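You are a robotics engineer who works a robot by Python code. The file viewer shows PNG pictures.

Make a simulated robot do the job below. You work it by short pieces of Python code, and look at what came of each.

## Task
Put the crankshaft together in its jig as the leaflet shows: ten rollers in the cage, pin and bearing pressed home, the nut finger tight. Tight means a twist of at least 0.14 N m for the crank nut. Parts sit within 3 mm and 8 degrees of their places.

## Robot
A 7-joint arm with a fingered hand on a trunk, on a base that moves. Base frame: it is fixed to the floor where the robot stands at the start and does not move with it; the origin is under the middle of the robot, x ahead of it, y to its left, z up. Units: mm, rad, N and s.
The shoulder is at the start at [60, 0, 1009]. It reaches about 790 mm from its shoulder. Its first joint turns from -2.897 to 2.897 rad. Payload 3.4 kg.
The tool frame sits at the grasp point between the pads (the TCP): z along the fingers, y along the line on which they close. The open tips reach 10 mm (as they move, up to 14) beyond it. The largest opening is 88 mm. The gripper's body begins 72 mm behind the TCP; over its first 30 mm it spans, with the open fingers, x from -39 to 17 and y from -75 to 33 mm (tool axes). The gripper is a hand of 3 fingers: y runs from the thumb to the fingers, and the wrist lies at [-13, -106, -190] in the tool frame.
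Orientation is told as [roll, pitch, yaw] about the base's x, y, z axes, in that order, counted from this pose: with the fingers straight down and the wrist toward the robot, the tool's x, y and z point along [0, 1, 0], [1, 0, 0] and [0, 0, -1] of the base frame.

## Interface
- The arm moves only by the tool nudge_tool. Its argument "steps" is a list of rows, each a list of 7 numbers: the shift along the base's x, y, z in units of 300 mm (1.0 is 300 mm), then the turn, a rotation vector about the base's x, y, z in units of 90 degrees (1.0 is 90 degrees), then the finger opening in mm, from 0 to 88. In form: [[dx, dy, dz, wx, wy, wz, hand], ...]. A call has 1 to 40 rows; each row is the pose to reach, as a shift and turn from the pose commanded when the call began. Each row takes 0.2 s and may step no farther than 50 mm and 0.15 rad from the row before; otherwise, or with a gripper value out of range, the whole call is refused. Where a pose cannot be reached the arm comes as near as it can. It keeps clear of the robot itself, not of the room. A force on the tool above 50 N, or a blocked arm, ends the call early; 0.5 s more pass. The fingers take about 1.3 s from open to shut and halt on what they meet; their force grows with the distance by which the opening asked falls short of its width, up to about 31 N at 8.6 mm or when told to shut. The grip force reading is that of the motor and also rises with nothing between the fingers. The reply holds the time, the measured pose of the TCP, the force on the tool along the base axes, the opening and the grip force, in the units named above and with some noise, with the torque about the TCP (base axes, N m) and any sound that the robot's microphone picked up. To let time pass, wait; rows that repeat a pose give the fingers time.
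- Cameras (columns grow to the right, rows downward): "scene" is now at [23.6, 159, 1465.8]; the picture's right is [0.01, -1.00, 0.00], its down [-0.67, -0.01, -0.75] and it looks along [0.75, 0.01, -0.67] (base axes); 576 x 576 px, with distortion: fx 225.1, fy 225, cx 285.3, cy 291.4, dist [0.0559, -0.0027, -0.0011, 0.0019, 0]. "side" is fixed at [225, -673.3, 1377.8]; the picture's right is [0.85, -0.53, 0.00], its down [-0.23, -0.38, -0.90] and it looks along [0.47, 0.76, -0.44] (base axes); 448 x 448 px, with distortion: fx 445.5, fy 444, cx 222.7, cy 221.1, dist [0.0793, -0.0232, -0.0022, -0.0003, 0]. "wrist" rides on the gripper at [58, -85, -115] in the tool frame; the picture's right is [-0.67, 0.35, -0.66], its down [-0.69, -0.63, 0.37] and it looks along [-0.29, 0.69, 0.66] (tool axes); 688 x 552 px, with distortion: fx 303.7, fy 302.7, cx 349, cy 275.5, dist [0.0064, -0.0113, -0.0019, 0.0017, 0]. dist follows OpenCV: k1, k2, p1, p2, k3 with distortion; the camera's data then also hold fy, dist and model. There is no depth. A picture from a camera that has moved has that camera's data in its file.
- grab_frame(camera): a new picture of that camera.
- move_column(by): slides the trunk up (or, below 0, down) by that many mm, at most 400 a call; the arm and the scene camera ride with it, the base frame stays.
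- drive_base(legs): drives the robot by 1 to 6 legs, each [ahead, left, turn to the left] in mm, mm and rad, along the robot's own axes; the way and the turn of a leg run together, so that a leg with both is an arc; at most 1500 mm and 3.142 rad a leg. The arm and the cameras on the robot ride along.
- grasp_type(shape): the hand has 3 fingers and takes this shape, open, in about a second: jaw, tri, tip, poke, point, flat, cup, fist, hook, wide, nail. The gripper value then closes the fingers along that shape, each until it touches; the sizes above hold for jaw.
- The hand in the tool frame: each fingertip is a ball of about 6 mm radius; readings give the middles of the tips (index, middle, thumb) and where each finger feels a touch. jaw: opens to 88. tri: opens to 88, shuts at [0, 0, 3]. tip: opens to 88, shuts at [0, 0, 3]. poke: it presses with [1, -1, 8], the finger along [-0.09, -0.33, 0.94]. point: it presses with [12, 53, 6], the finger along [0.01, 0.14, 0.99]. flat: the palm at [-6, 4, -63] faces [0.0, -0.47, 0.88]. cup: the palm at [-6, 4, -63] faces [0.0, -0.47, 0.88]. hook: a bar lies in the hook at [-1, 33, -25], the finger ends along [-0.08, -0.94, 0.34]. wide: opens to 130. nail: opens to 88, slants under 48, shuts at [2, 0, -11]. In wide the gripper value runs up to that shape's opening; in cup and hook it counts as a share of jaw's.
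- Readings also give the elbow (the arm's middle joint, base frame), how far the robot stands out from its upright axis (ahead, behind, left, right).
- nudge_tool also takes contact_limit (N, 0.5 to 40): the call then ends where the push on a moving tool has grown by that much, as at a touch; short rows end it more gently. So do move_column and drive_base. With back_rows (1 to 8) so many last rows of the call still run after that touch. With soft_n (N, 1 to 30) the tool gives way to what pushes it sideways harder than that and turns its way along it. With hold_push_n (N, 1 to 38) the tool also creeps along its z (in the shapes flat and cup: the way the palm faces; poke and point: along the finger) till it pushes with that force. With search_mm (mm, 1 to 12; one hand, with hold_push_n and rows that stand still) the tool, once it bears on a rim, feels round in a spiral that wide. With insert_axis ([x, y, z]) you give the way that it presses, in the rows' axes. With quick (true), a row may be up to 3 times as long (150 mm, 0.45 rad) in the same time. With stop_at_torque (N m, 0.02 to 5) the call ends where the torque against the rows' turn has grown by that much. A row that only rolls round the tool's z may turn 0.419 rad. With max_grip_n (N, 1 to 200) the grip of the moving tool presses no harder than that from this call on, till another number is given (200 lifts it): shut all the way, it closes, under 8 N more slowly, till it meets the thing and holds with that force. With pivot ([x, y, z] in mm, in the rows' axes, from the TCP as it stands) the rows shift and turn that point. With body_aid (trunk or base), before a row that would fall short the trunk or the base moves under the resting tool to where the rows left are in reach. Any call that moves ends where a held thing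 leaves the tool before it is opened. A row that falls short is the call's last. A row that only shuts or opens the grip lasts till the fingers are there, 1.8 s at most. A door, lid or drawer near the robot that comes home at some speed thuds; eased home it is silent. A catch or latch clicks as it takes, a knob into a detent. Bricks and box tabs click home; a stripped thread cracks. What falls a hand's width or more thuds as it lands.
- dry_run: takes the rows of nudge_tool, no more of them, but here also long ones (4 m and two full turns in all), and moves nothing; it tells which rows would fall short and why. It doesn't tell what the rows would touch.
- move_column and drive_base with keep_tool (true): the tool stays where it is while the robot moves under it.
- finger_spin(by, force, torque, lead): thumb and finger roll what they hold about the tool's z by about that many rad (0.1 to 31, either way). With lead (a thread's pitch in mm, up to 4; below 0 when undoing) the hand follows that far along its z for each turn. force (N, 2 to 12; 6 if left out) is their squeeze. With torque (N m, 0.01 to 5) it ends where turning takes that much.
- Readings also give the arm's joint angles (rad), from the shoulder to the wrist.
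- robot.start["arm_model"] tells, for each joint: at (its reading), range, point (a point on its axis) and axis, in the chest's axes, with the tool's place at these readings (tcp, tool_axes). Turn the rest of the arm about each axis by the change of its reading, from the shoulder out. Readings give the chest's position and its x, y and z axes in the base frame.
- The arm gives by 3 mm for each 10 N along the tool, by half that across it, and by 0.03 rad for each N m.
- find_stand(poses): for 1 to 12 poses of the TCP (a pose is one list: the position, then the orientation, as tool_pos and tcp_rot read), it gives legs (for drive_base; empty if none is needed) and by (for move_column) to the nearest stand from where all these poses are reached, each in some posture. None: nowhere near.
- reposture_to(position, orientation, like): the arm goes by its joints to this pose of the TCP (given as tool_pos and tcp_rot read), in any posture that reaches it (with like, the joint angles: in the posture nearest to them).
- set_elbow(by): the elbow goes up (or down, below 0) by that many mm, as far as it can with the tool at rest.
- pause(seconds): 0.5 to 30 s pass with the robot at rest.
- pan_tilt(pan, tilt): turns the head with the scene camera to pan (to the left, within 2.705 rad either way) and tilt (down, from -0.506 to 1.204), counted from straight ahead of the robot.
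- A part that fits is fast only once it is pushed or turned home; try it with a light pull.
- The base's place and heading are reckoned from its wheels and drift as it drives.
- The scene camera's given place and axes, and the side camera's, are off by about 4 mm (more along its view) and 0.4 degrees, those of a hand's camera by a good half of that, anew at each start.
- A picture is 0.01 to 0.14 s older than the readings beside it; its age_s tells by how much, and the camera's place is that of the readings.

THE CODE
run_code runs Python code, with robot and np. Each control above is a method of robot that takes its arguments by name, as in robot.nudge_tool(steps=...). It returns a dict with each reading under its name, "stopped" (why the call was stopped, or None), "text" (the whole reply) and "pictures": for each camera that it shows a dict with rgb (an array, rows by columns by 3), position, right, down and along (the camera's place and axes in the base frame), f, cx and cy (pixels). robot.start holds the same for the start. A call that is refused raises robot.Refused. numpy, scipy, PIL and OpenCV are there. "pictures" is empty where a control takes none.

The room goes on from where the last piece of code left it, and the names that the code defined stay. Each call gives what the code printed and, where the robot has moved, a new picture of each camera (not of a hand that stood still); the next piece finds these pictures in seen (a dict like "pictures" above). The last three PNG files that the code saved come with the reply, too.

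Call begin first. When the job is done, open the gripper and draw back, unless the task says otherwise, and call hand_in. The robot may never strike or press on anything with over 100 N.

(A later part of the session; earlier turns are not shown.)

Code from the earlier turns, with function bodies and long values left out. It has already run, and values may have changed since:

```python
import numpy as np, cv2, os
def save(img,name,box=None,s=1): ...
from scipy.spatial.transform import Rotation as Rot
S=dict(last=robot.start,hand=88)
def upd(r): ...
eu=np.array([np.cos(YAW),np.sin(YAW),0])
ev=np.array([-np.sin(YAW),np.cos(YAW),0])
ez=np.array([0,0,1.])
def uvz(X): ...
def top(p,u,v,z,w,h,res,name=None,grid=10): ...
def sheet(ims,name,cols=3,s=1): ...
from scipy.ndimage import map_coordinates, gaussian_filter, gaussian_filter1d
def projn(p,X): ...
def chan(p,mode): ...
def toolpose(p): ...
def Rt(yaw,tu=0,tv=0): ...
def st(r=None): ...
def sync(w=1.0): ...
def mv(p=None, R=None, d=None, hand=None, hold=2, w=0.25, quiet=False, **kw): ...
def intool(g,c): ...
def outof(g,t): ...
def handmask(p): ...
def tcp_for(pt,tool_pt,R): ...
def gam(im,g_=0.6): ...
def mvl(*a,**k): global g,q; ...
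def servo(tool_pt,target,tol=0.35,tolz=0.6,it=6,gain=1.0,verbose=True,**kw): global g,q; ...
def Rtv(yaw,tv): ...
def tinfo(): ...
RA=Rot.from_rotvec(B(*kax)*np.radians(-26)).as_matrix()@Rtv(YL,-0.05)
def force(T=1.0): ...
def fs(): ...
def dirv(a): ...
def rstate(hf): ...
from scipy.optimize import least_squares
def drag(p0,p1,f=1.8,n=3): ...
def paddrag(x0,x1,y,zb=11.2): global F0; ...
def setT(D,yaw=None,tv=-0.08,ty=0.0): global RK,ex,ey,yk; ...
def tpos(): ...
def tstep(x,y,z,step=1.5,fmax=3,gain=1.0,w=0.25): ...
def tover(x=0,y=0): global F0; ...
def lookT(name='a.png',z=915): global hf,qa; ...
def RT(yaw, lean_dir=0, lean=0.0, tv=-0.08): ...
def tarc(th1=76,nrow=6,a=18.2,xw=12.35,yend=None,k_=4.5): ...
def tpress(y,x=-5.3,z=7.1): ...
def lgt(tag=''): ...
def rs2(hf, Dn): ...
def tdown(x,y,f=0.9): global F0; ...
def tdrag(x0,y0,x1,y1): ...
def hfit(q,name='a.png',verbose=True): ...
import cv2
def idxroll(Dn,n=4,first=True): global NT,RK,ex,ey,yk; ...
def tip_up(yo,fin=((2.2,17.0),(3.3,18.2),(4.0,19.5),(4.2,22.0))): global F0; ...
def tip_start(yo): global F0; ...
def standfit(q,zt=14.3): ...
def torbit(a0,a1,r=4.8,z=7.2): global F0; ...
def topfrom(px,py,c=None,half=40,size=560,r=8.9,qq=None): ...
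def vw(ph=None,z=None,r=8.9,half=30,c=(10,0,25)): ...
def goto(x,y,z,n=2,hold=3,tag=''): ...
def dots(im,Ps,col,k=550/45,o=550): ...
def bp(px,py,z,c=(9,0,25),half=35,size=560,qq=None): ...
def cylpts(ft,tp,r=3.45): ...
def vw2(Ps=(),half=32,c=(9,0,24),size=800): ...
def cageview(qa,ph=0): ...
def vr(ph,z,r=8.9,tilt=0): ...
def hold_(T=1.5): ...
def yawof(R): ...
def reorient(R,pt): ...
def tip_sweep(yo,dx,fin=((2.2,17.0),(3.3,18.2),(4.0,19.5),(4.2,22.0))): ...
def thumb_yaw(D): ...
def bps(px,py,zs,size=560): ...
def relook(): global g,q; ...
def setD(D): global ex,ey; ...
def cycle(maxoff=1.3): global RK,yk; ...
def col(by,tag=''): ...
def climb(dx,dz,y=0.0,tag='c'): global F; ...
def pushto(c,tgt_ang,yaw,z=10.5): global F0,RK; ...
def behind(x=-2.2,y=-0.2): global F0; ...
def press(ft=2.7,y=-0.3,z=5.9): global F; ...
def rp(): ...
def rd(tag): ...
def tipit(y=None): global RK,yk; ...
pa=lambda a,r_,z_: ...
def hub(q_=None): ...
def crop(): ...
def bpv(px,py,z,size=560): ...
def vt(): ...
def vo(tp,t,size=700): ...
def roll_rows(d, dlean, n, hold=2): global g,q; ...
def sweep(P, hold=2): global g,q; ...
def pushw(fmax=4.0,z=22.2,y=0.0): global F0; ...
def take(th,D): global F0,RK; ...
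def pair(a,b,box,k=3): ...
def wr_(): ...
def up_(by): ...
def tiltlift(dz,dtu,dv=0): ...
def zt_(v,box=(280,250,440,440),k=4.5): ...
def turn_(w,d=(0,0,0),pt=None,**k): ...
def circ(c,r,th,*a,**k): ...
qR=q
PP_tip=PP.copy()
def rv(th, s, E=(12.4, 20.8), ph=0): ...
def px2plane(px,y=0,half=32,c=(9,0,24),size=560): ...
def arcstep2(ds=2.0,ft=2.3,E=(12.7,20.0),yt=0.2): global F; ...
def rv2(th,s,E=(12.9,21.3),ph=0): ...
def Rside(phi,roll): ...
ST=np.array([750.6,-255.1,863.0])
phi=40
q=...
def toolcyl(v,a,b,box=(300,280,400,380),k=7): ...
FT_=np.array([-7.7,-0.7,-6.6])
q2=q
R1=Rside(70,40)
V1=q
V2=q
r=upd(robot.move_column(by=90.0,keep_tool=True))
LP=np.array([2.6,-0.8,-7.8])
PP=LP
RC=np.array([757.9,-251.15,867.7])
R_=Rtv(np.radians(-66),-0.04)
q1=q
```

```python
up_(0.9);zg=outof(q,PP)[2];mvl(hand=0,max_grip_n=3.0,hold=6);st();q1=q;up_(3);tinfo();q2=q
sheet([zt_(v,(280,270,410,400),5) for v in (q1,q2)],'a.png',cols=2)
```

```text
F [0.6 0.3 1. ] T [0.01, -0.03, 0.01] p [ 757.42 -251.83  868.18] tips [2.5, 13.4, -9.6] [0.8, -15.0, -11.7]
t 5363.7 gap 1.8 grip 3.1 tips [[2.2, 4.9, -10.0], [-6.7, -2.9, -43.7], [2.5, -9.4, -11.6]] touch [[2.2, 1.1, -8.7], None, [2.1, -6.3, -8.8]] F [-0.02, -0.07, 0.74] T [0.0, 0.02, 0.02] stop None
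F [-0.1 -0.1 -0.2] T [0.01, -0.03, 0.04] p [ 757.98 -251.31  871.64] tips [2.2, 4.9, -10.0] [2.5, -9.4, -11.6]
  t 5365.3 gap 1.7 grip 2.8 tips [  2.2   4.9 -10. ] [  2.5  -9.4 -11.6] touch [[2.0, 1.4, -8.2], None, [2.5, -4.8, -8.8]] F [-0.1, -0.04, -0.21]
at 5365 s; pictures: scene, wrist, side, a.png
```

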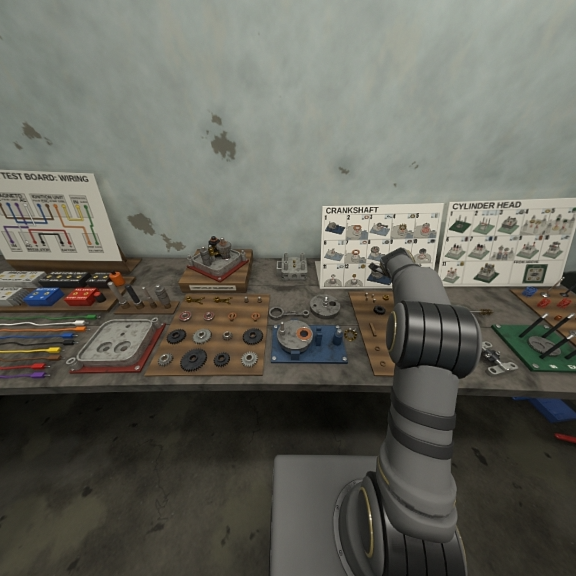

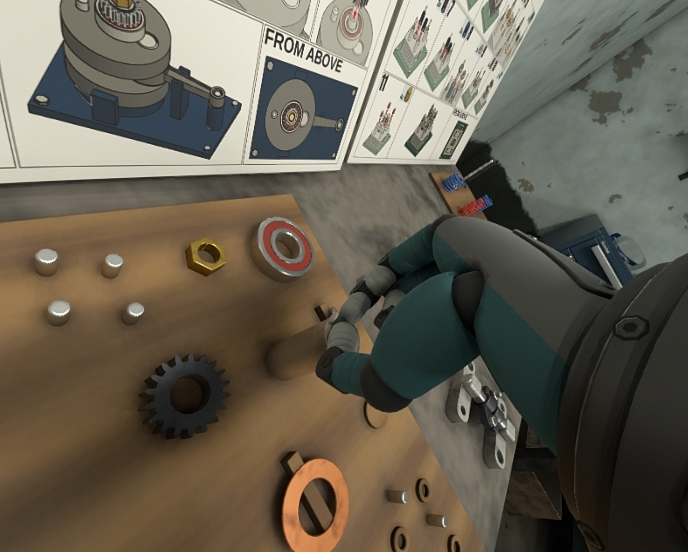

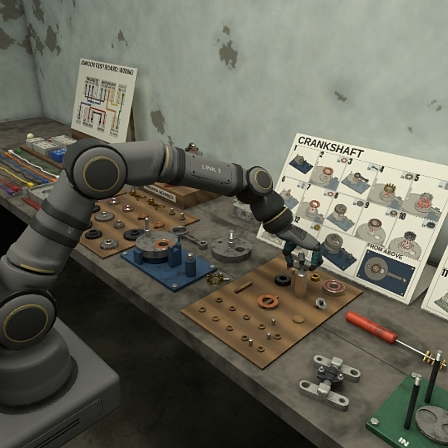

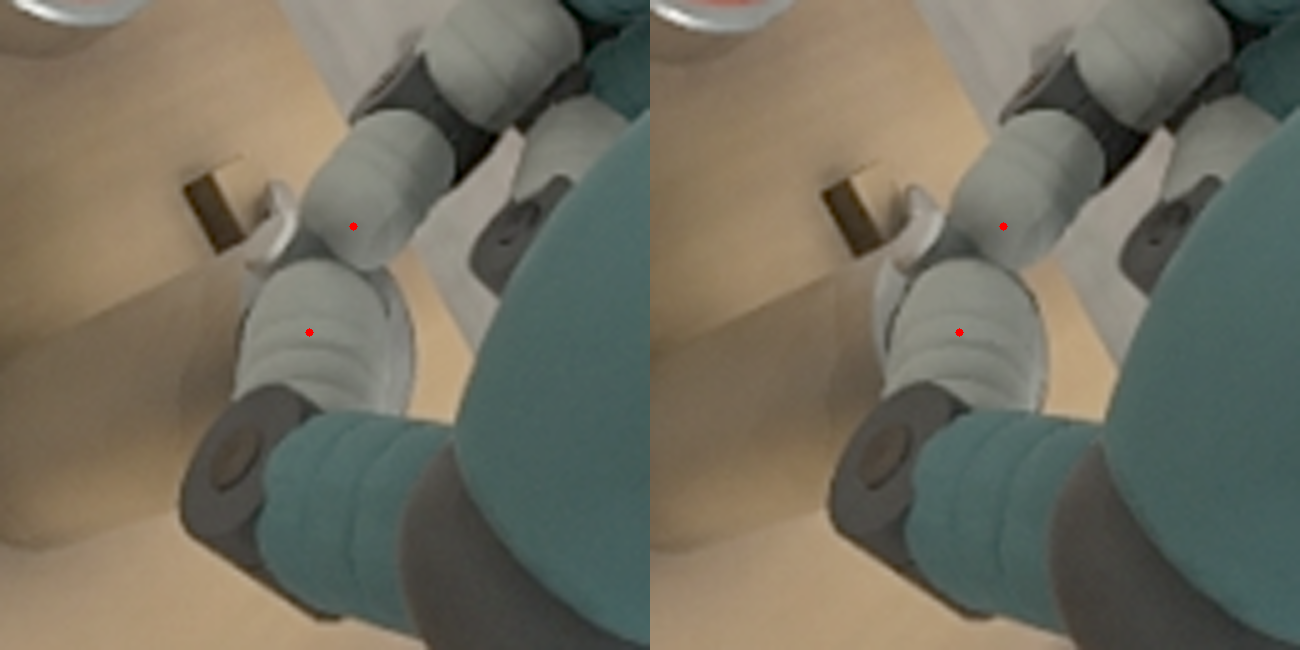

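```python
RCt=np.array([2.6,-2.1,-8.2]);PP=RCt;TG=np.array([750.7,-255.1,0])+6.6*dirv(215);TG[2]=871.5;R_=Rtv(np.radians(-55),-0.04)
mvl(tcp_for(TG,PP,R_),R_,step=5);servo(PP,TG,tol=0.7,tolz=1.0,it=3,verbose=False);F0=force(0.8)
up_(868.3-outof(q,PP)[2])
if (fs()-F0)[2]<0.5: up_(-0.7)
mvl(hand=13,hold=5);q1=q;mvl(d=(0,0,14),step=3);mvl(d=(0,0,55));R_=Rt(0,0,0);mvl((800,-300,935),R_);V1=q;mvl((770,-280,930));V2=q
sheet([gam(top(v,748,-256,z,50,50,13,grid=5),0.8) for v,z in((V1,867.7),(V2,867.7))],'a.png',cols=2)
```

```text
F [ 0.6 -0.3  2.7] T [-0.02, -0.02, 0.01] p [ 745.42 -258.66  869.27] tips [2.2, 4.9, -10.0] [1.5, -9.9, -12.9]
at 5378 s; pictures: scene, wrist, side, a.png
```

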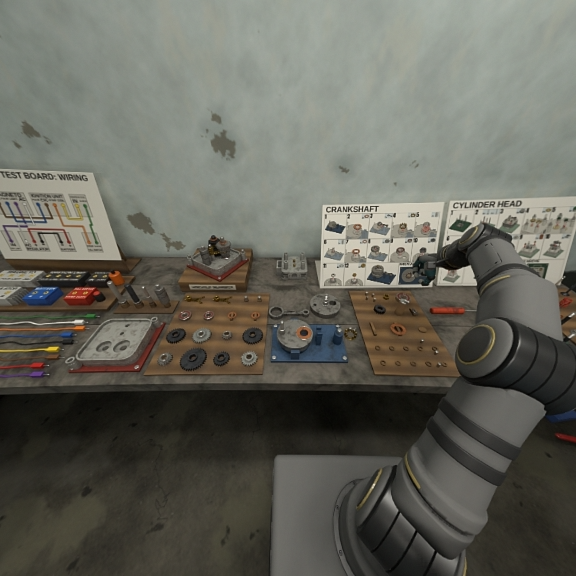

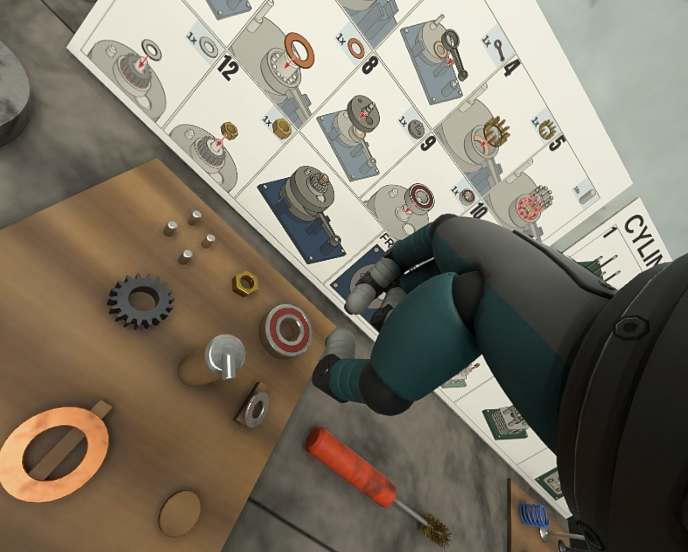

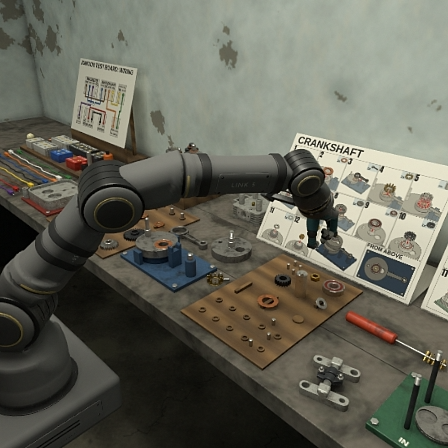

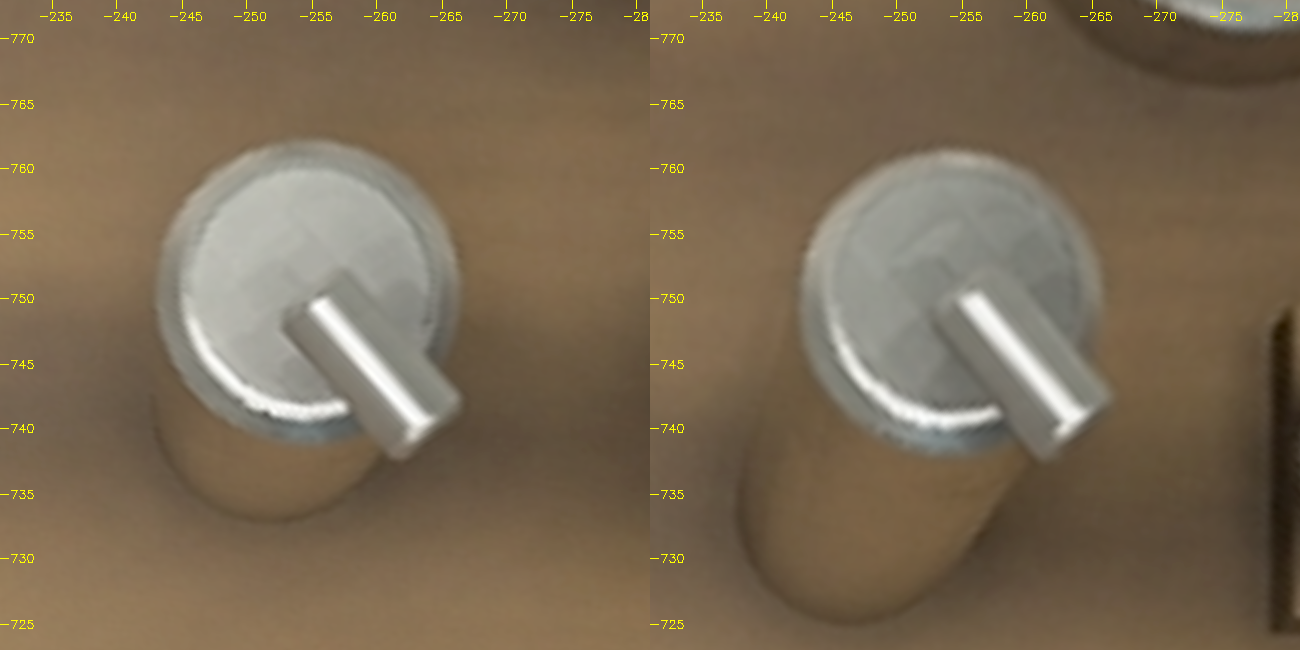

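```python
LROLL=(np.array([739.55,-264.2,867.7]),39.4)
TH72=np.linspace(0,2*np.pi,60,endpoint=False)
def ring3(c,R,r,th=TH72):
    # circle in bench coords about c, normal R[:,2]
    return np.array(c)+np.c_[r*np.cos(th),r*np.sin(th)]@R[:,:2].T
def tob(P): return np.array(P)@np.array([eu,ev,ez])
def fitrig(vs,model,x0,sig,wins=(5,3,2,1.5),thr=2.0,mode='gray',usemask=True,show=None):
    # model(x)-> list of (points bench coords Nx3 closed curve, polarity(+1 bright inside), keep mask or None)
    if isinstance(vs,dict): vs=[vs]
    x0=np.array(x0,float);x=x0.copy();sig=np.array(sig,float);ims=[gaussian_filter(chan(v,mode),0.5) for v in vs];mks=[handmask(v) if usemask else None for v in vs]
    for w in wins:
        obs=[]
        for k,v in enumerate(vs):
            for j,(P,pol_,keep) in enumerate(model(x)):
                a=projn(v,tob(P));t=np.roll(a,-1,0)-np.roll(a,1,0);nn=np.c_[t[:,1],-t[:,0]];nn/=np.linalg.norm(nn,axis=1)[:,None]+1e-9;nn*=np.sign(np.sum(nn*(a-a.mean(0)),1))[:,None]
                s=np.arange(-w-1,w+1.01,0.125);Q=a[:,None]+s[None,:,None]*nn[:,None];I=map_coordinates(ims[k],[Q[...,1],Q[...,0]],order=1,mode='nearest')
                G=-gaussian_filter1d(I,3,axis=1,order=1)*8;G=G*pol_ if pol_ else abs(G);G[:,:8]=0;G[:,-8:]=0;b=G.argmax(1)
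                ok=(G.max(1)>thr)&(b>8)&(b<len(s)-9)&(a[:,0]>3)&(a[:,0]<684)&(a[:,1]>3)&(a[:,1]<548)
                if mks[k] is not None: ok&=mks[k][np.clip(a[:,1].astype(int),0,551),np.clip(a[:,0].astype(int),0,687)]>0
                if keep is not None:
                    d=uvz(v['position'])-P.mean(0);cs=(P-P.mean(0))@d;cs/=np.abs(cs).max()+1e-9
                    ok&=(cs>0) if keep=='near' else (cs<0)
                obs.append((k,j,ok,(a+s[b][:,None]*nn)[ok],nn[ok]))
        def f(y):
            M=model(y);return np.concatenate([np.sum((projn(vs[k],tob(M[j][0][ok]))-e)*nn,1) for k,j,ok,e,nn in obs if ok.any()]+[0.5*(y-x0)/sig])
        so=least_squares(f,x,loss='cauchy',f_scale=max(0.3,w/8),x_scale=sig);x=so.x
    fitrig.info=(len(so.fun)-len(x),float(np.median(abs(so.fun[:-len(x)]))))
    if show: sheet([drawc(v,[m[0] for m in model(x)]) for v in vs],show,cols=min(2,len(vs)))
    return x
def drawc(v,Ps,size=700,pad=14,gm=0.8):
    A=[projn(v,tob(P)) for P in Ps];al=np.vstack(A);lo=np.clip(al.min(0)-pad,0,[640,500]).astype(int);hi=np.clip(al.max(0)+pad,lo+20,[688,552]).astype(int);k=size/max(hi-lo)
    im=np.zeros((size,size,3),np.uint8);c=cv2.resize(gam(v['rgb'][lo[1]:hi[1],lo[0]:hi[0]],gm),None,fx=k,fy=k,interpolation=cv2.INTER_CUBIC)[:size,:size];im[:c.shape[0],:c.shape[1]]=c
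    for a in A:
        for p in a[::2]: cv2.circle(im,(int((p[0]-lo[0]+.5)*k),int((p[1]-lo[1]+.5)*k)),1,(255,0,0),-1)
    return im
def rodmodel(x):
    # x: grip point (mid plane) u,v,z, pitch(big end up), roll, yaw ; big end RA mm ahead
    R=Rot.from_rotvec([0,0,x[5]]).as_matrix()@Rot.from_rotvec([x[3],x[4],0]).as_matrix();b=x[:3]+R@[0,RA,7.55];s=x[:3]+R@[0,RA-100,7.55]
    return [(ring3(b,R,25.1),0,'far'),(ring3(b,R,20.5),-1,'near'),(ring3(b,R,25.1),1,'near'),(ring3(s,R,11.9),0,None),(ring3(s,R,7.3),-1,'near')]
RA=29.0;xr=fitrig(qR,rodmodel,[752.1,125.5,807.5,0,0,-0.03],[2,2,0.5,0.003,0.003,0.03],show='b.png');print(xr,fitrig.info)
mvl(d=(0,0,20));r=upd(robot.grasp_type(shape='tip'));S['hand']=88;sync();PP=PP_tip;R_=Rt(xr[5],-0.10,0);GR=xr[:3]+[0,0,0.2]
mvl(tcp_for(GR+[0,0,125],PP,R_),R_,hand=26,max_grip_n=20);mvl(d=GR+[0,0,20]-outof(q,PP),step=15);servo(PP,GR+[0,0,18],tol=0.6,tolz=1.5,it=3,verbose=False);F0=force(1.0);print(q['nin'],q['sig'],S['last']['joint angles'])
mvl(d=GR-outof(q,PP),step=4,contact_limit=3);servo(PP,GR,tol=0.6,tolz=0.7,it=3,contact_limit=3)
mvl(hand=4,max_grip_n=18,hold=5);st();xr=fitrig(q,rodmodel,xr,[1,1,0.3,0.003,0.003,0.02],show='a.png');print(xr,fitrig.info,intool(q,xr[:3]));RG=intool(q,xr[:3])
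```

```text
[752.01 125.51 807.96   0.01   0.    -0.03] (180, 0.1635115099049278)
84 0.14734944117215285 [-0.159, 0.452, 0.314, 1.644, -0.838, 0.653, 0.983]
  err [ 0.4  -0.84  0.42] sig 0.16
  err [-0.55  0.46 -0.02] sig 0.13
  err [ 0.69 -0.24  0.25] sig 0.16
  err [-0.31  1.01 -0.33] sig 0.17
t 5393.3 gap 11.3 grip 18.7 tips [[1.8, 11.4, 3.1], [-6.6, -2.1, -48.6], [0.7, -12.5, 1.7]] touch [[1.9, 7.8, 3.3], None, [-0.6, -8.5, 1.2]] F [-0.05, -0.15, -0.03] T [-0.01, -0.06, 0.03] stop None
[752.18 125.96 807.72   0.02   0.01  -0.04] (79, 0.2340860205385547) [ 1.63 -0.77  3.01]
at 5393 s; pictures: scene, wrist, side, b.png, a.png
```

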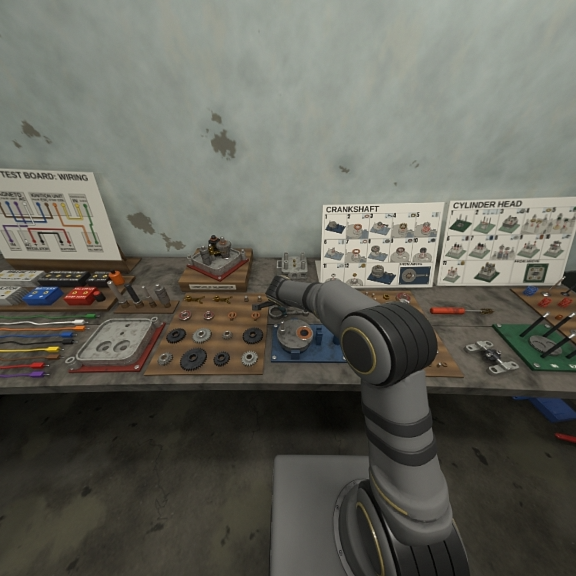

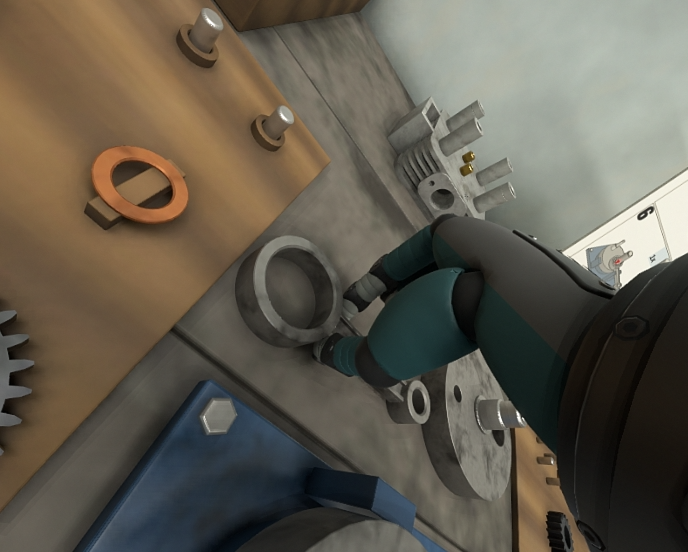

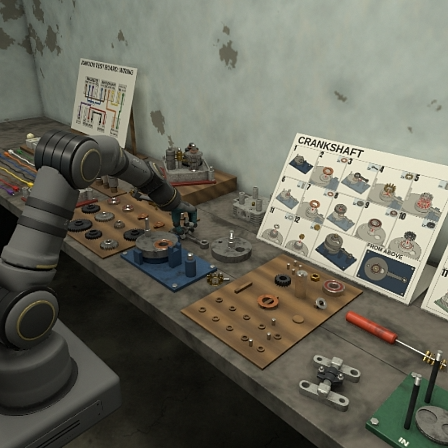

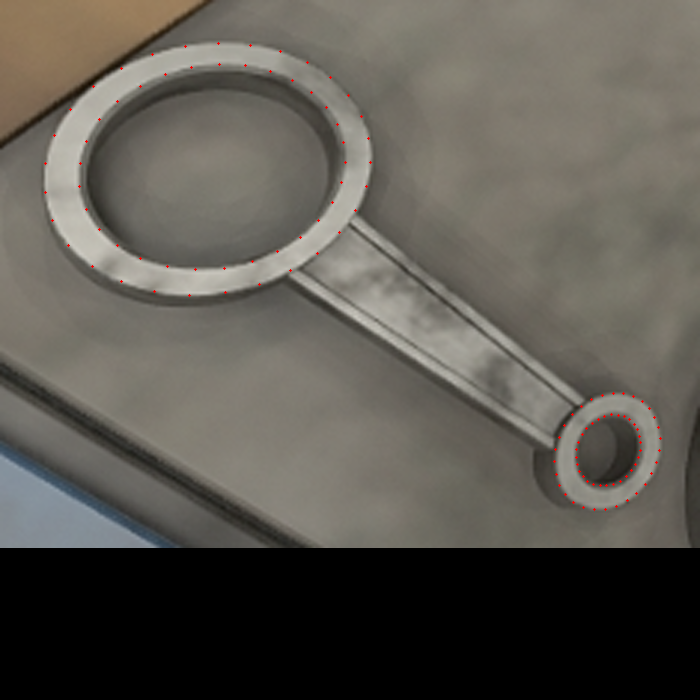

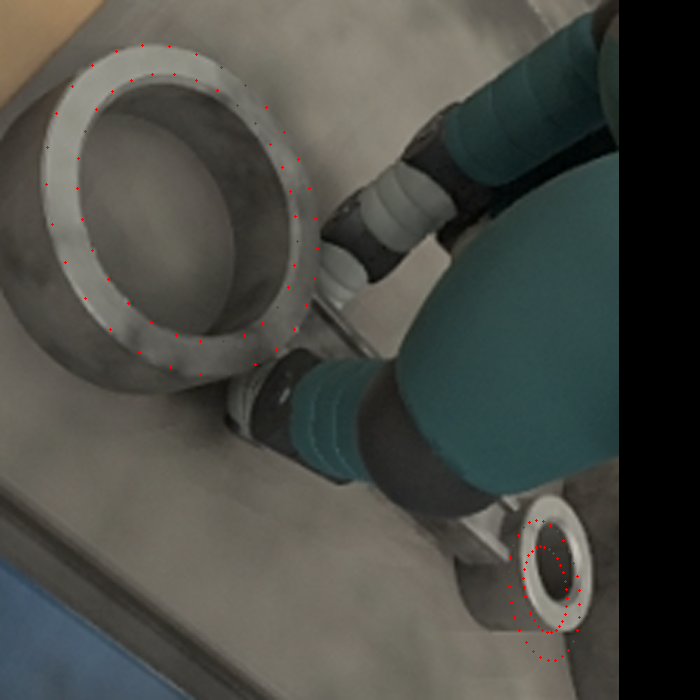

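```python
xr=fitrig(q,rodmodel,xr+[0,0,0,-0.02,0,0.06],[1,1,0.3,0.003,0.003,0.05],usemask=False,wins=(6,4,2,1.5));print(xr,fitrig.info);RG=intool(q,xr[:3])
def Rb_(v):
    tp,tR=toolpose(v);return np.array([eu,ev,ez])@tR
def Rrod(x): return Rot.from_rotvec([0,0,x[5]]).as_matrix()@Rot.from_rotvec([x[3],x[4],0]).as_matrix()
RREL=Rb_(q).T@Rrod(xr)
def rodfit(dp=(0,0.05,0.1,0.16,0.22)):
    global RREL,RG,xr
    Rr=Rb_(q)@RREL;yaw=np.arctan2(-Rr[0,1],Rr[1,1]);w=Rot.from_matrix(Rot.from_rotvec([0,0,-yaw]).as_matrix()@Rr).as_rotvec();best=None
    for d in dp:
        x=fitrig(q,rodmodel,np.r_[outof(q,RG),w[0]+d,w[1],yaw],[0.8,0.8,0.8,0.05,0.02,0.03],usemask=False,wins=(4,2.5,1.5));n,m=fitrig.info
        if best is None or n/(0.3+m)>best[0]: best=(n/(0.3+m),x,fitrig.info)
    xr=best[1];RREL=Rb_(q).T@Rrod(xr);RG=intool(q,xr[:3]);R=Rrod(xr)
    print('rod',xr.round(3),best[2],'big bottom',(xr[:3]+R@[0,RA,-7.55]).round(1),'small bottom',(xr[:3]+R@[0,RA-100,-7.55]).round(1));return drawc(q,[m[0] for m in rodmodel(xr)])
yw=xr[5];R_=Rt(yawof(S['cR'])*np.pi/180-yw-0.012,-0.16,0)
mv(d=(0,0,45),step=15,hold=0,w=0,quiet=True);mv(tcp_for((745,70,915),RG,R_),R_,hold=0,w=0,quiet=True);mvl(tcp_for((634.8,40,895),RG,R_),R_,hold=2);tinfo()
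save(rodfit(),'a.png')
```

```text
[753.71 125.84 808.32   0.01   0.01   0.02] (167, 0.19948240474766216)
  t 5397.0 gap 10.9 grip 17.8 tips [ 1.8 11.4  3.1] [  0.3 -12.4   1.8] touch [[2.2, 7.5, 3.0], None, [1.2, -8.4, 2.0]] F [-0.8, -0.82, -1.89] 
rod [636.64  41.1  895.83   0.14   0.01  -0.05] (159, 0.23180026412184815) big bottom [638.1  70.8 892.4] small bottom [633.  -28.1 878.5]
at 5397 s; pictures: scene, wrist, side, a.png
```

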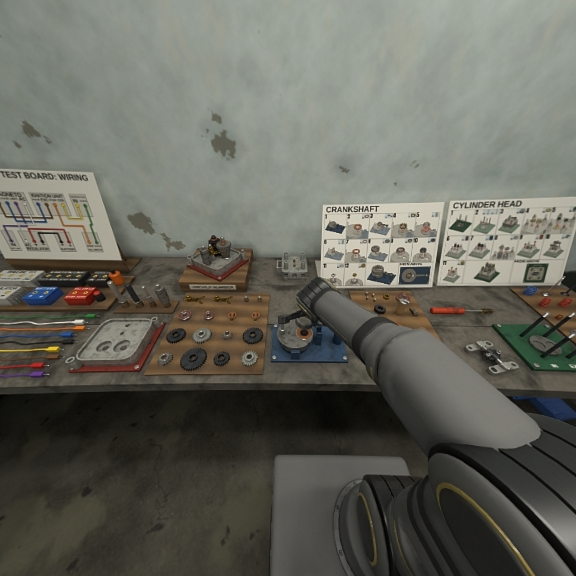

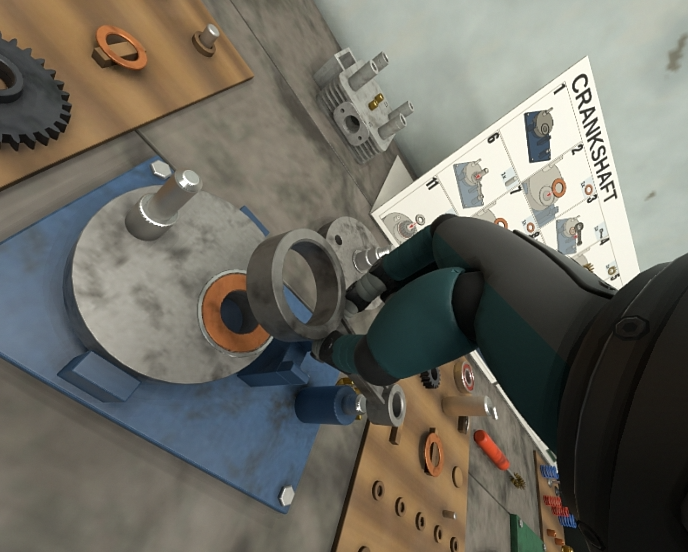

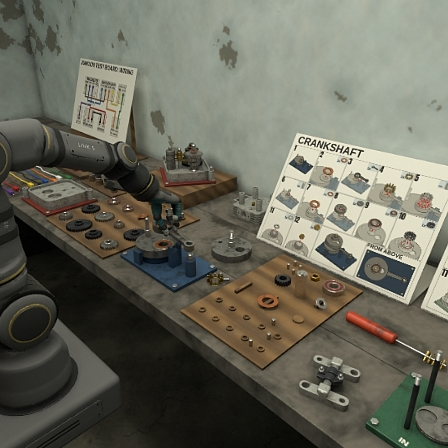

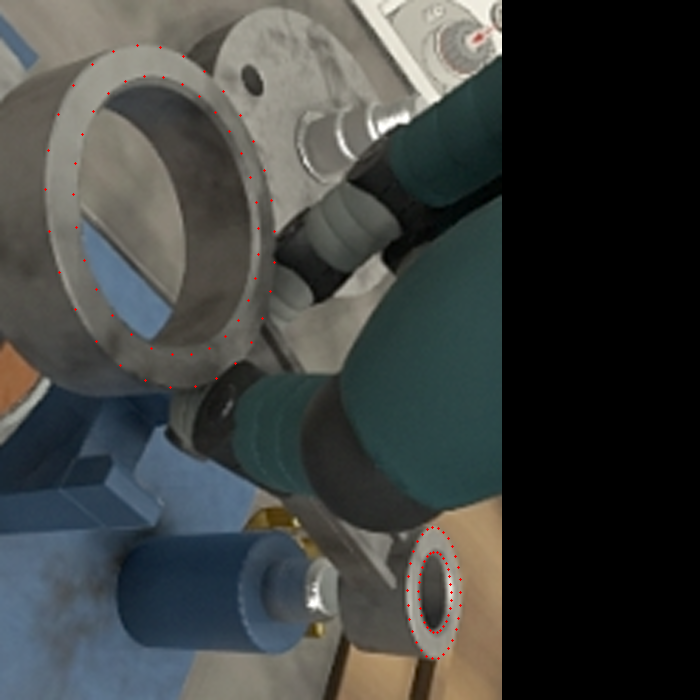

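```python
def rodmodel(x):
    R=Rrod(x);b=x[:3]+R@[0,RA,7.55];s=x[:3]+R@[0,RA-100,7.55];e=x[6] if len(x)>6 else 0
    return [(ring3(b,R,25.1+e),0,'far'),(ring3(b,R,20.5-e*0.5),-1,'near'),(ring3(b,R,25.1+e),1,'near'),(ring3(s,R,11.9+e),0,None),(ring3(s,R,7.3),-1,'near')]
def rodfit(dp=(0,0.05)):
    global RREL,xr,SB
    Rr=Rb_(q)@RREL;yaw=np.arctan2(-Rr[0,1],Rr[1,1]);w=Rot.from_matrix(Rot.from_rotvec([0,0,-yaw]).as_matrix()@Rr).as_rotvec();best=None
    for d in dp:
        x=fitrig(q,rodmodel,np.r_[outof(q,RG),w[0]+d,w[1],yaw,-0.2],[0.15,0.6,0.4,0.05,0.02,0.03,0.3],usemask=False,wins=(4,2.5,1.5));n,m=fitrig.info
        if best is None or n/(0.3+m)>best[0]: best=(n/(0.3+m),x,fitrig.info)
    xr=best[1];RREL=Rb_(q).T@Rrod(xr);R=Rrod(xr);sb=xr[:3]+R@[0,RA-100,-7.55];SB=intool(q,sb)
    print('rod',xr.round(3),best[2],'RG',intool(q,xr[:3]).round(1),'big bottom',(xr[:3]+R@[0,RA,-7.55]).round(1),'small bottom',sb.round(1));return drawc(q,[m[0] for m in rodmodel(xr)])
RG=np.array([1.4,-0.5,2.9]);rodfit();PP=RG
turn_((0.015-xr[3],-xr[4]*0.5,-0.008-xr[5]),(0,0,0),pt=RG);mvl(d=(0,0,0));ims=[rodfit()]
POST=np.array([633.9,-31.0,867.0]);servo(SB,POST+[0,0,4],tol=0.5,tolz=1.0,it=3);ims.append(rodfit());sheet(ims,'a.png',cols=2);tinfo()
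```

```text
rod [637.04  40.79 895.41   0.14   0.01  -0.05   0.19] (159, 0.20005470900471878) RG [2.2 1.5 3.2] big bottom [638.6  70.5 891.9] small bottom [633.2 -28.4 878.3]
rod [636.74  41.07 895.26   0.02   0.    -0.01   0.15] (159, 0.17725580794653734) RG [2.3 1.5 3.1] big bottom [637.   70.2 888.3] small bottom [635.9 -29.8 886.3]
  err [ -2.03  -1.25 -15.26] sig 0.06
  err [-0.23 -0.72 -0.41] sig 0.06
  err [0.51 0.19 0.19] sig 0.05
  err [-0.08  0.68  0.  ] sig 0.06
rod [634.98  39.06 879.89   0.02   0.    -0.01   0.13] (152, 0.2116414103363593) RG [2.2 1.7 3.3] big bottom [635.4  68.2 873.1] small bottom [634.  -31.7 870.6]
  t 5400.9 gap 10.9 grip 18.0 tips [ 1.8 11.4  3.1] [  0.3 -12.4   1.8] touch [[2.1, 7.8, 3.3], None, [0.7, -8.0, 2.7]] F [0.14, -0.24, -2.13]
at 5401 s; pictures: scene, wrist, side, a.png
```

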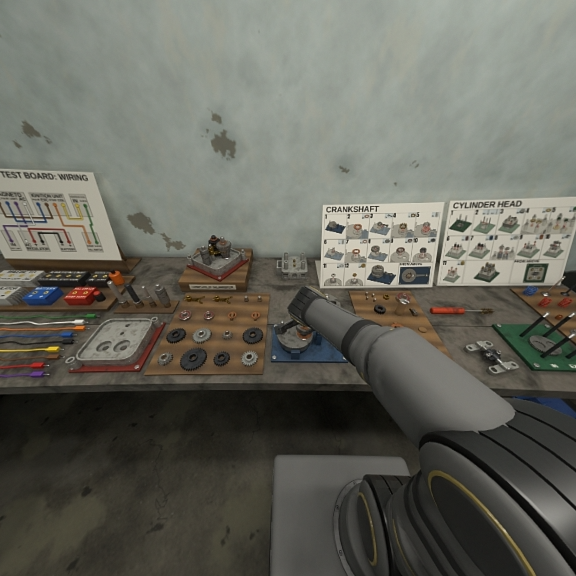

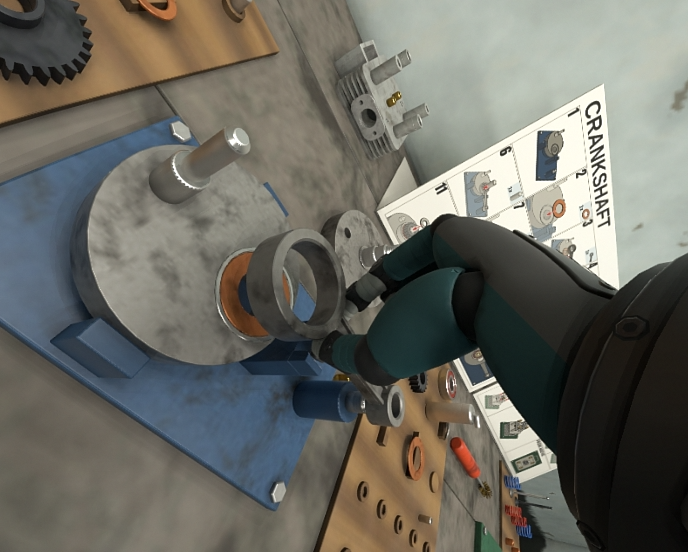

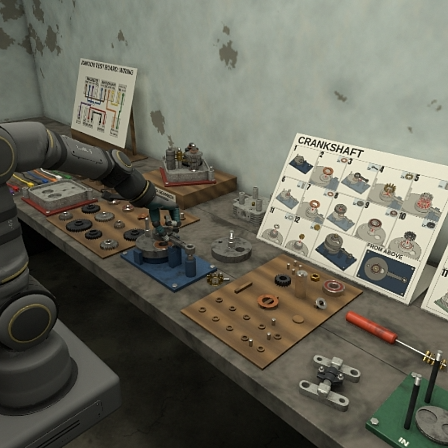

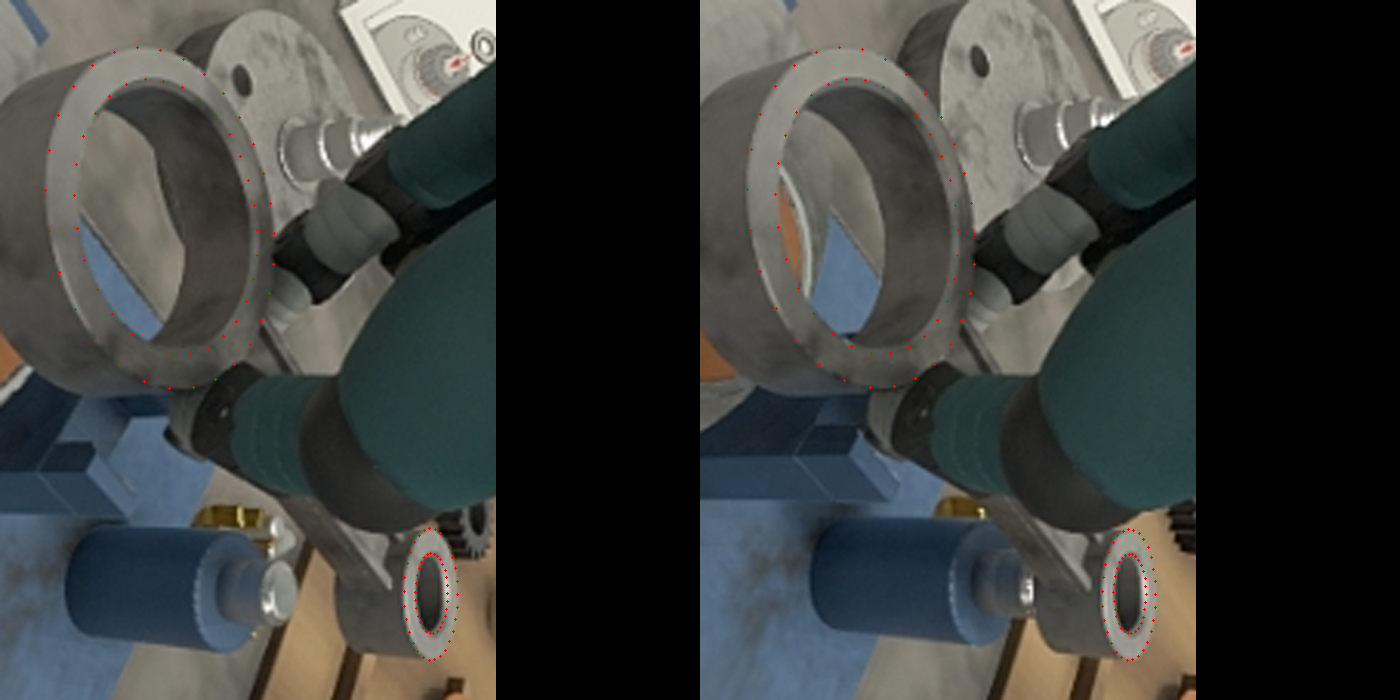

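```python
F0=force(0.8)+[0,0,2.0];mvl(d=(0,0.6,0),w=0);ims=[]
for by in (-4,-3,-3):
    up_(by);ims.append(rodfit((0,-0.04)))
    if (fs()-F0)[2]>1 or xr[3]<-0.03: break
sheet(ims,'a.png',cols=3)
```

```text
F [-0.  -0.2 -2.2] T [0.0, -0.01, 0.02] p [632.57  39.25 876.33] tips [0.3, 10.6, 2.5] [0.5, -11.1, 1.4]
rod [632.56  38.54 875.7    0.02   0.01  -0.04   0.04] (120, 0.17911918588701686) RG [ 0.9 -0.5  3.7] big bottom [633.7  67.7 868.8] small bottom [629.7 -32.2 866.5]
F [-0.3 -0.2 -2. ] T [0.0, 0.0, 0.0] p [632.7   39.43 873.25] tips [1.9, 11.4, 3.0] [-2.4, -10.5, 0.8]
rod [632.7   37.35 873.18  -0.01   0.    -0.01   0.42] (78, 0.29408273931485646) RG [-0.6 -0.5  3.5] big bottom [633.   66.3 865.4] small bottom [631.8 -33.7 866.3]
F [ 0.1  0.1 -0.7] T [0.0, 0.0, -0.05] p [632.27  38.9  870.94] tips [1.9, 11.4, 3.0] [0.5, -10.9, 2.5]
rod [632.23  38.89 870.63   0.01   0.01   0.01  -1.94] (100, 0.43086276538305857) RG [ 1.5 -0.5  3.2] big bottom [631.9  68.  863.5] small bottom [632.7 -32.  862.1]
at 5408 s; pictures: scene, wrist, side
```

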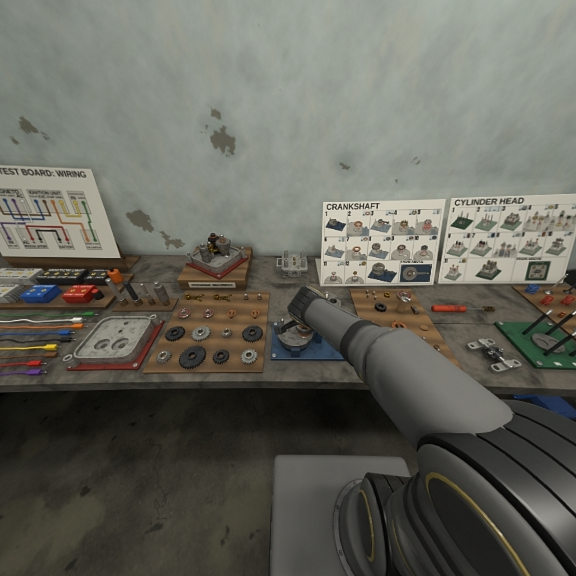

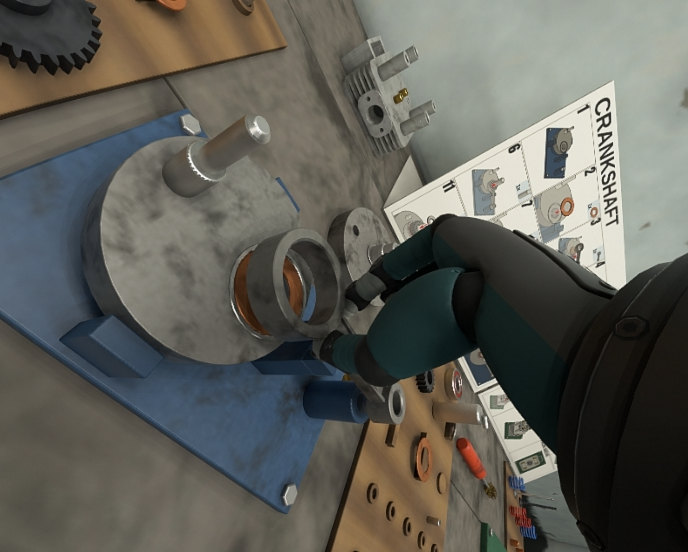

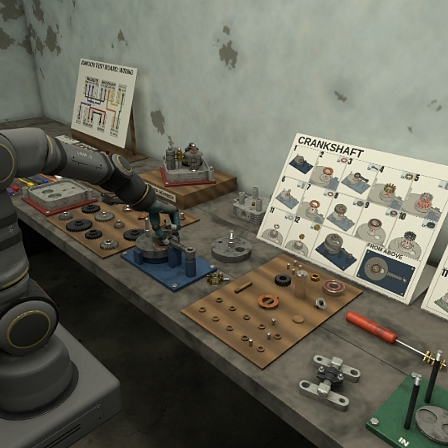

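```python
RG0=RG.copy();x=fitrig(q,rodmodel,np.r_[outof(q,(2.2,1.0,3.2)),0.0,0,-0.01,0.1],[1.5,1.5,1.5,0.05,0.02,0.03,0.1],usemask=False,wins=(5,3,2,1.5));print(x.round(3),fitrig.info,intool(q,x[:3]));R=Rrod(x);print(x[:3]+R@[0,RA-100,-7.55]);tinfo()
sheet([drawc(q,[m[0] for m in rodmodel(x)]+[ring3(POST,np.eye(3),5),ring3(x[:3]+R@[0,RA-100,-7.55],R,11.9)],size=900),zt_(q,(270,320,420,450),6)],'a.png',cols=2)
```

```text
[634.86  39.68 870.39   0.02   0.04  -0.     0.15] (167, 0.26245201374467747) [2.34 2.07 3.24]
[634.31 -31.15 861.42]
  t 5407.6 gap 11.3 grip 17.7 tips [ 1.9 11.4  3. ] [  0.5 -10.9   2.5] touch [[2.2, 8.1, 2.9], None, [1.0, -7.9, 2.8]] F [0.17, 0.07, -0.71] 
Traceback (most recent call last):
  File "code522", line 2, in <module>
    sheet([drawc(q,[m[0] for m in rodmodel(x)]+[ring3(POST,np.eye(3),5),ring3(x[:3]+R@[0,RA-100,-7.55],R,11.9)],size=900),zt_(q,(270,320,420,450),6)],'a.png',cols=2)
    ~~~~~^^^^^^^^^^^^^^^^^^^^^^^^^^^^^^^^^^^^^^^^^^^^^^^^^^^^^^^^^^^^^^^^^^^^^^^^^^^^^^^^^^^^^^^^^^^^^^^^^^^^^^^^^^^^^^^^^^^^^^^^^^^^^^^^^^^^^^^^^^^^^^^^^^^^^^^^^^^^
  File "code8", line 14, in sheet
    for i,im in enumerate(ims): M[i//cols*h:(i//cols+1)*h,i%cols*w:(i%cols+1)*w]=im
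                                ~^^^^^^^^^^^^^^^^^^^^^^^^^^^^^^^^^^^^^^^^^^^^^^^
ValueError: could not broadcast input array from shape (780,900,3) into shape (900,900,3)
at 5408 s; pictures: none, as the robot has not moved
```

```python
mvl(d=(0.3,0.7,0),w=0);wr_()
for by in (-3,-3,-2,-1.5):
    up_(by);x=fitrig(q,rodmodel,np.r_[outof(q,(2.3,2.0,3.2)),x[3:]],[1.5,1.5,1.5,0.05,0.02,0.03,0.1],usemask=False,wins=(4,2.5,1.5));R=Rrod(x);print('   ',x.round(3),fitrig.info,'big',(x[:3]+R@[0,RA,-7.55]).round(1),'small',(x[:3]+R@[0,RA-100,-7.55]).round(1),S['last']['finger_gap'])
    if (fs()-F0)[2]>3 or x[2]<860.3: break
save(drawc(q,[m[0] for m in rodmodel(x)],size=900),'a.png')
```

```text
F [-0.2 -1.2  0.8] T [-0.04, 0.04, 0.0] p [632.51  39.16 870.89] tips [1.9, 11.4, 3.0] [0.5, -10.9, 2.5]
F [-1.4 -2.1  6.8] T [-0.09, 0.11, -0.07] p [632.43  39.64 870.32] tips [1.9, 11.4, 3.0] [0.5, -10.9, 2.5]
    [635.19  39.78 869.88   0.01   0.06  -0.01   0.17] (168, 0.24892146727417513) big [635.   68.9 862.7] small [634.3 -31.1 861.5] 11.6
at 5411 s; pictures: scene, wrist, side, a.png
```

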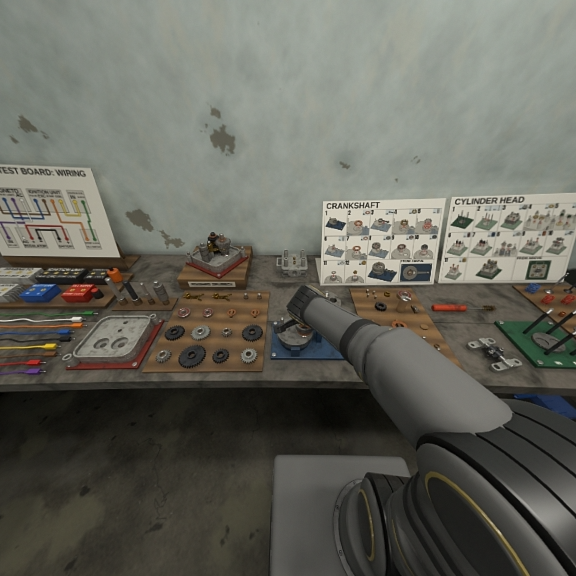

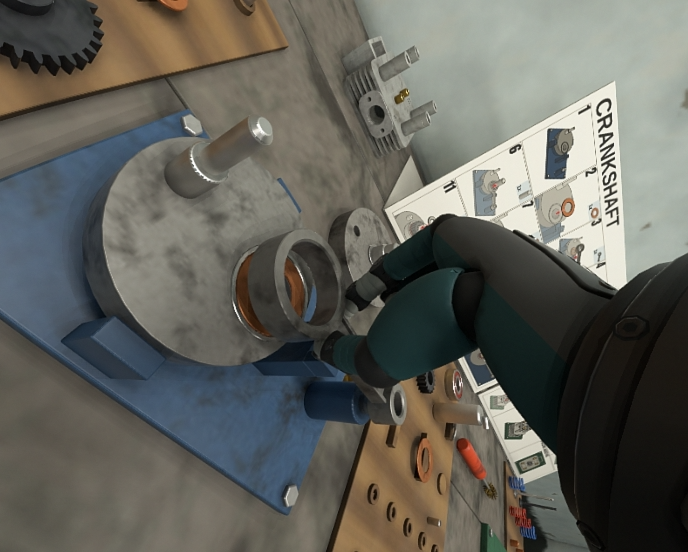

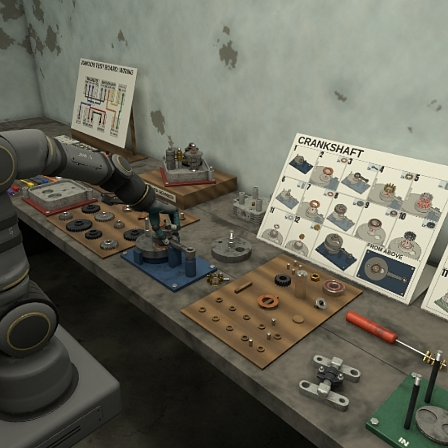

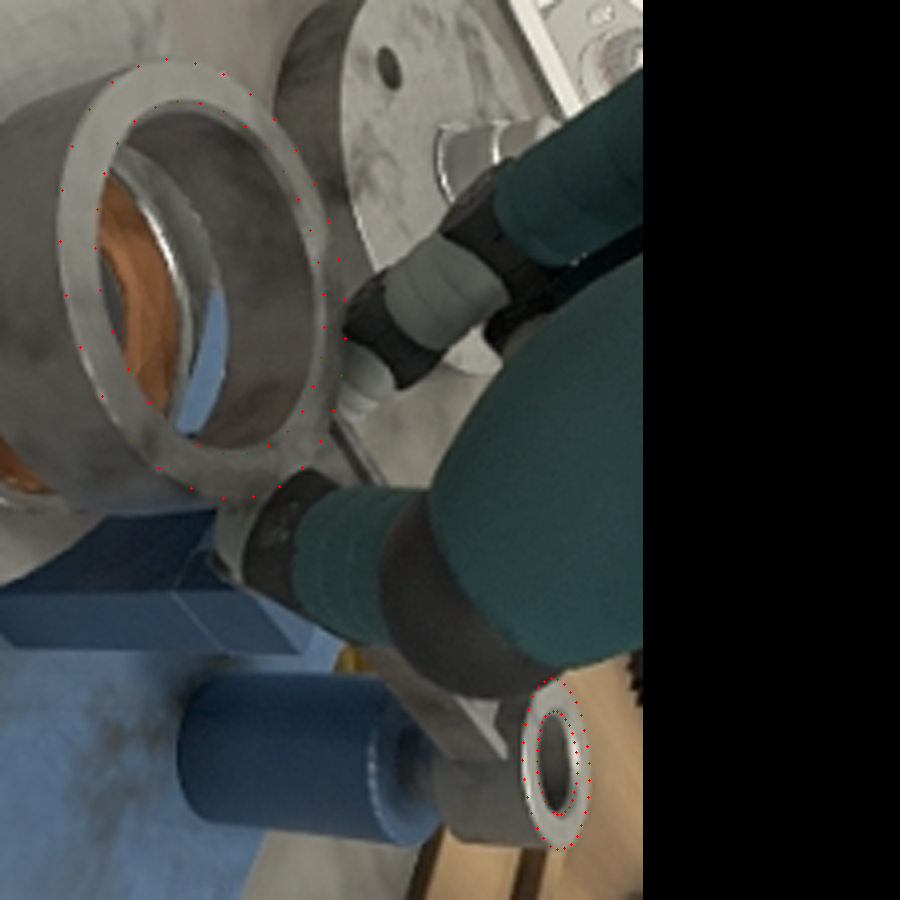

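```python
def rodshow():
    global x
    x=fitrig(q,rodmodel,np.r_[outof(q,(2.3,2.0,3.2)),x[3:]],[1.5,1.5,1.5,0.05,0.02,0.03,0.1],usemask=False,wins=(5,3,2,1.5));R=Rrod(x);print('   ',x.round(3),fitrig.info,'big',(x[:3]+R@[0,RA,-7.55]).round(1),'small',(x[:3]+R@[0,RA-100,-7.55]).round(1),S['last']['finger_gap'])
up_(3);turn_((0.15,0,0),(0.3,0.8,-0.5),astep=0.04);wr_();rodshow()
for by in (-2.5,-3,-3,-1.5):
    up_(by);rodshow()
    if (fs()-F0)[2]>2.5 or x[2]<860.4: break
save(drawc(q,[m[0] for m in rodmodel(x)],size=900),'a.png')
```

```text
F [ 0.9 -3.6 -2.2] T [-0.05, 0.0, 0.01] p [632.96  39.22 869.91] tips [1.9, 11.4, 3.0] [1.5, -11.0, 2.5]
F [ 1.3 -2.9 -2.1] T [0.0, -0.03, 0.04] p [633.38  39.12 870.36] tips [1.9, 11.4, 3.0] [1.5, -11.0, 2.5]
    [635.82  39.9  870.03   0.01   0.04  -0.02   0.15] (169, 0.21782237543436228) big [636.1  69.  862.9] small [634.1 -31.  861.5] 11.7
F [-0.2 -3.  -1.8] T [-0.04, 0.02, 0.01] p [633.39  39.38 867.65] tips [1.9, 11.4, 3.0] [2.5, -12.0, 1.8]
    [635.93  40.03 866.92  -0.03   0.04  -0.02   0.17] (170, 0.23488073441581714) big [636.3  68.8 858.7] small [634.1 -31.1 861.2] 11.5
F [ 0.5 -2.5 -1.6] T [-0.04, -0.02, -0.01] p [632.99  39.39 865.  ] tips [1.9, 11.4, 3.0] [2.3, -11.2, 1.6]
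    [635.47  40.16 864.44  -0.06   0.04  -0.02   0.14] (172, 0.17185757255314665) big [635.6  68.7 855.2] small [634.  -31.1 861. ] 11.5
F [-0.6 -2.8 -0.8] T [-0.04, -0.01, 0.01] p [633.2   39.33 862.51] tips [1.9, 11.4, 3.0] [2.1, -11.6, 1.9]
    [635.51  40.08 862.12  -0.05   0.03  -0.02   0.12] (170, 0.22607740043181906) big [635.9  68.6 853. ] small [633.8 -31.2 858.4] 11.5
F [-0.9 -2.5 -0. ] T [-0.03, -0.02, -0.01] p [633.35  39.41 861.35] tips [1.9, 11.4, 3.0] [2.1, -11.6, 1.9]
    [635.61  39.91 860.87  -0.03   0.02  -0.03   0.15] (170, 0.23604695513360113) big [636.1  68.6 852.4] small [633.7 -31.3 855.7] 11.4
at 5420 s; pictures: scene, wrist, side, a.png
```

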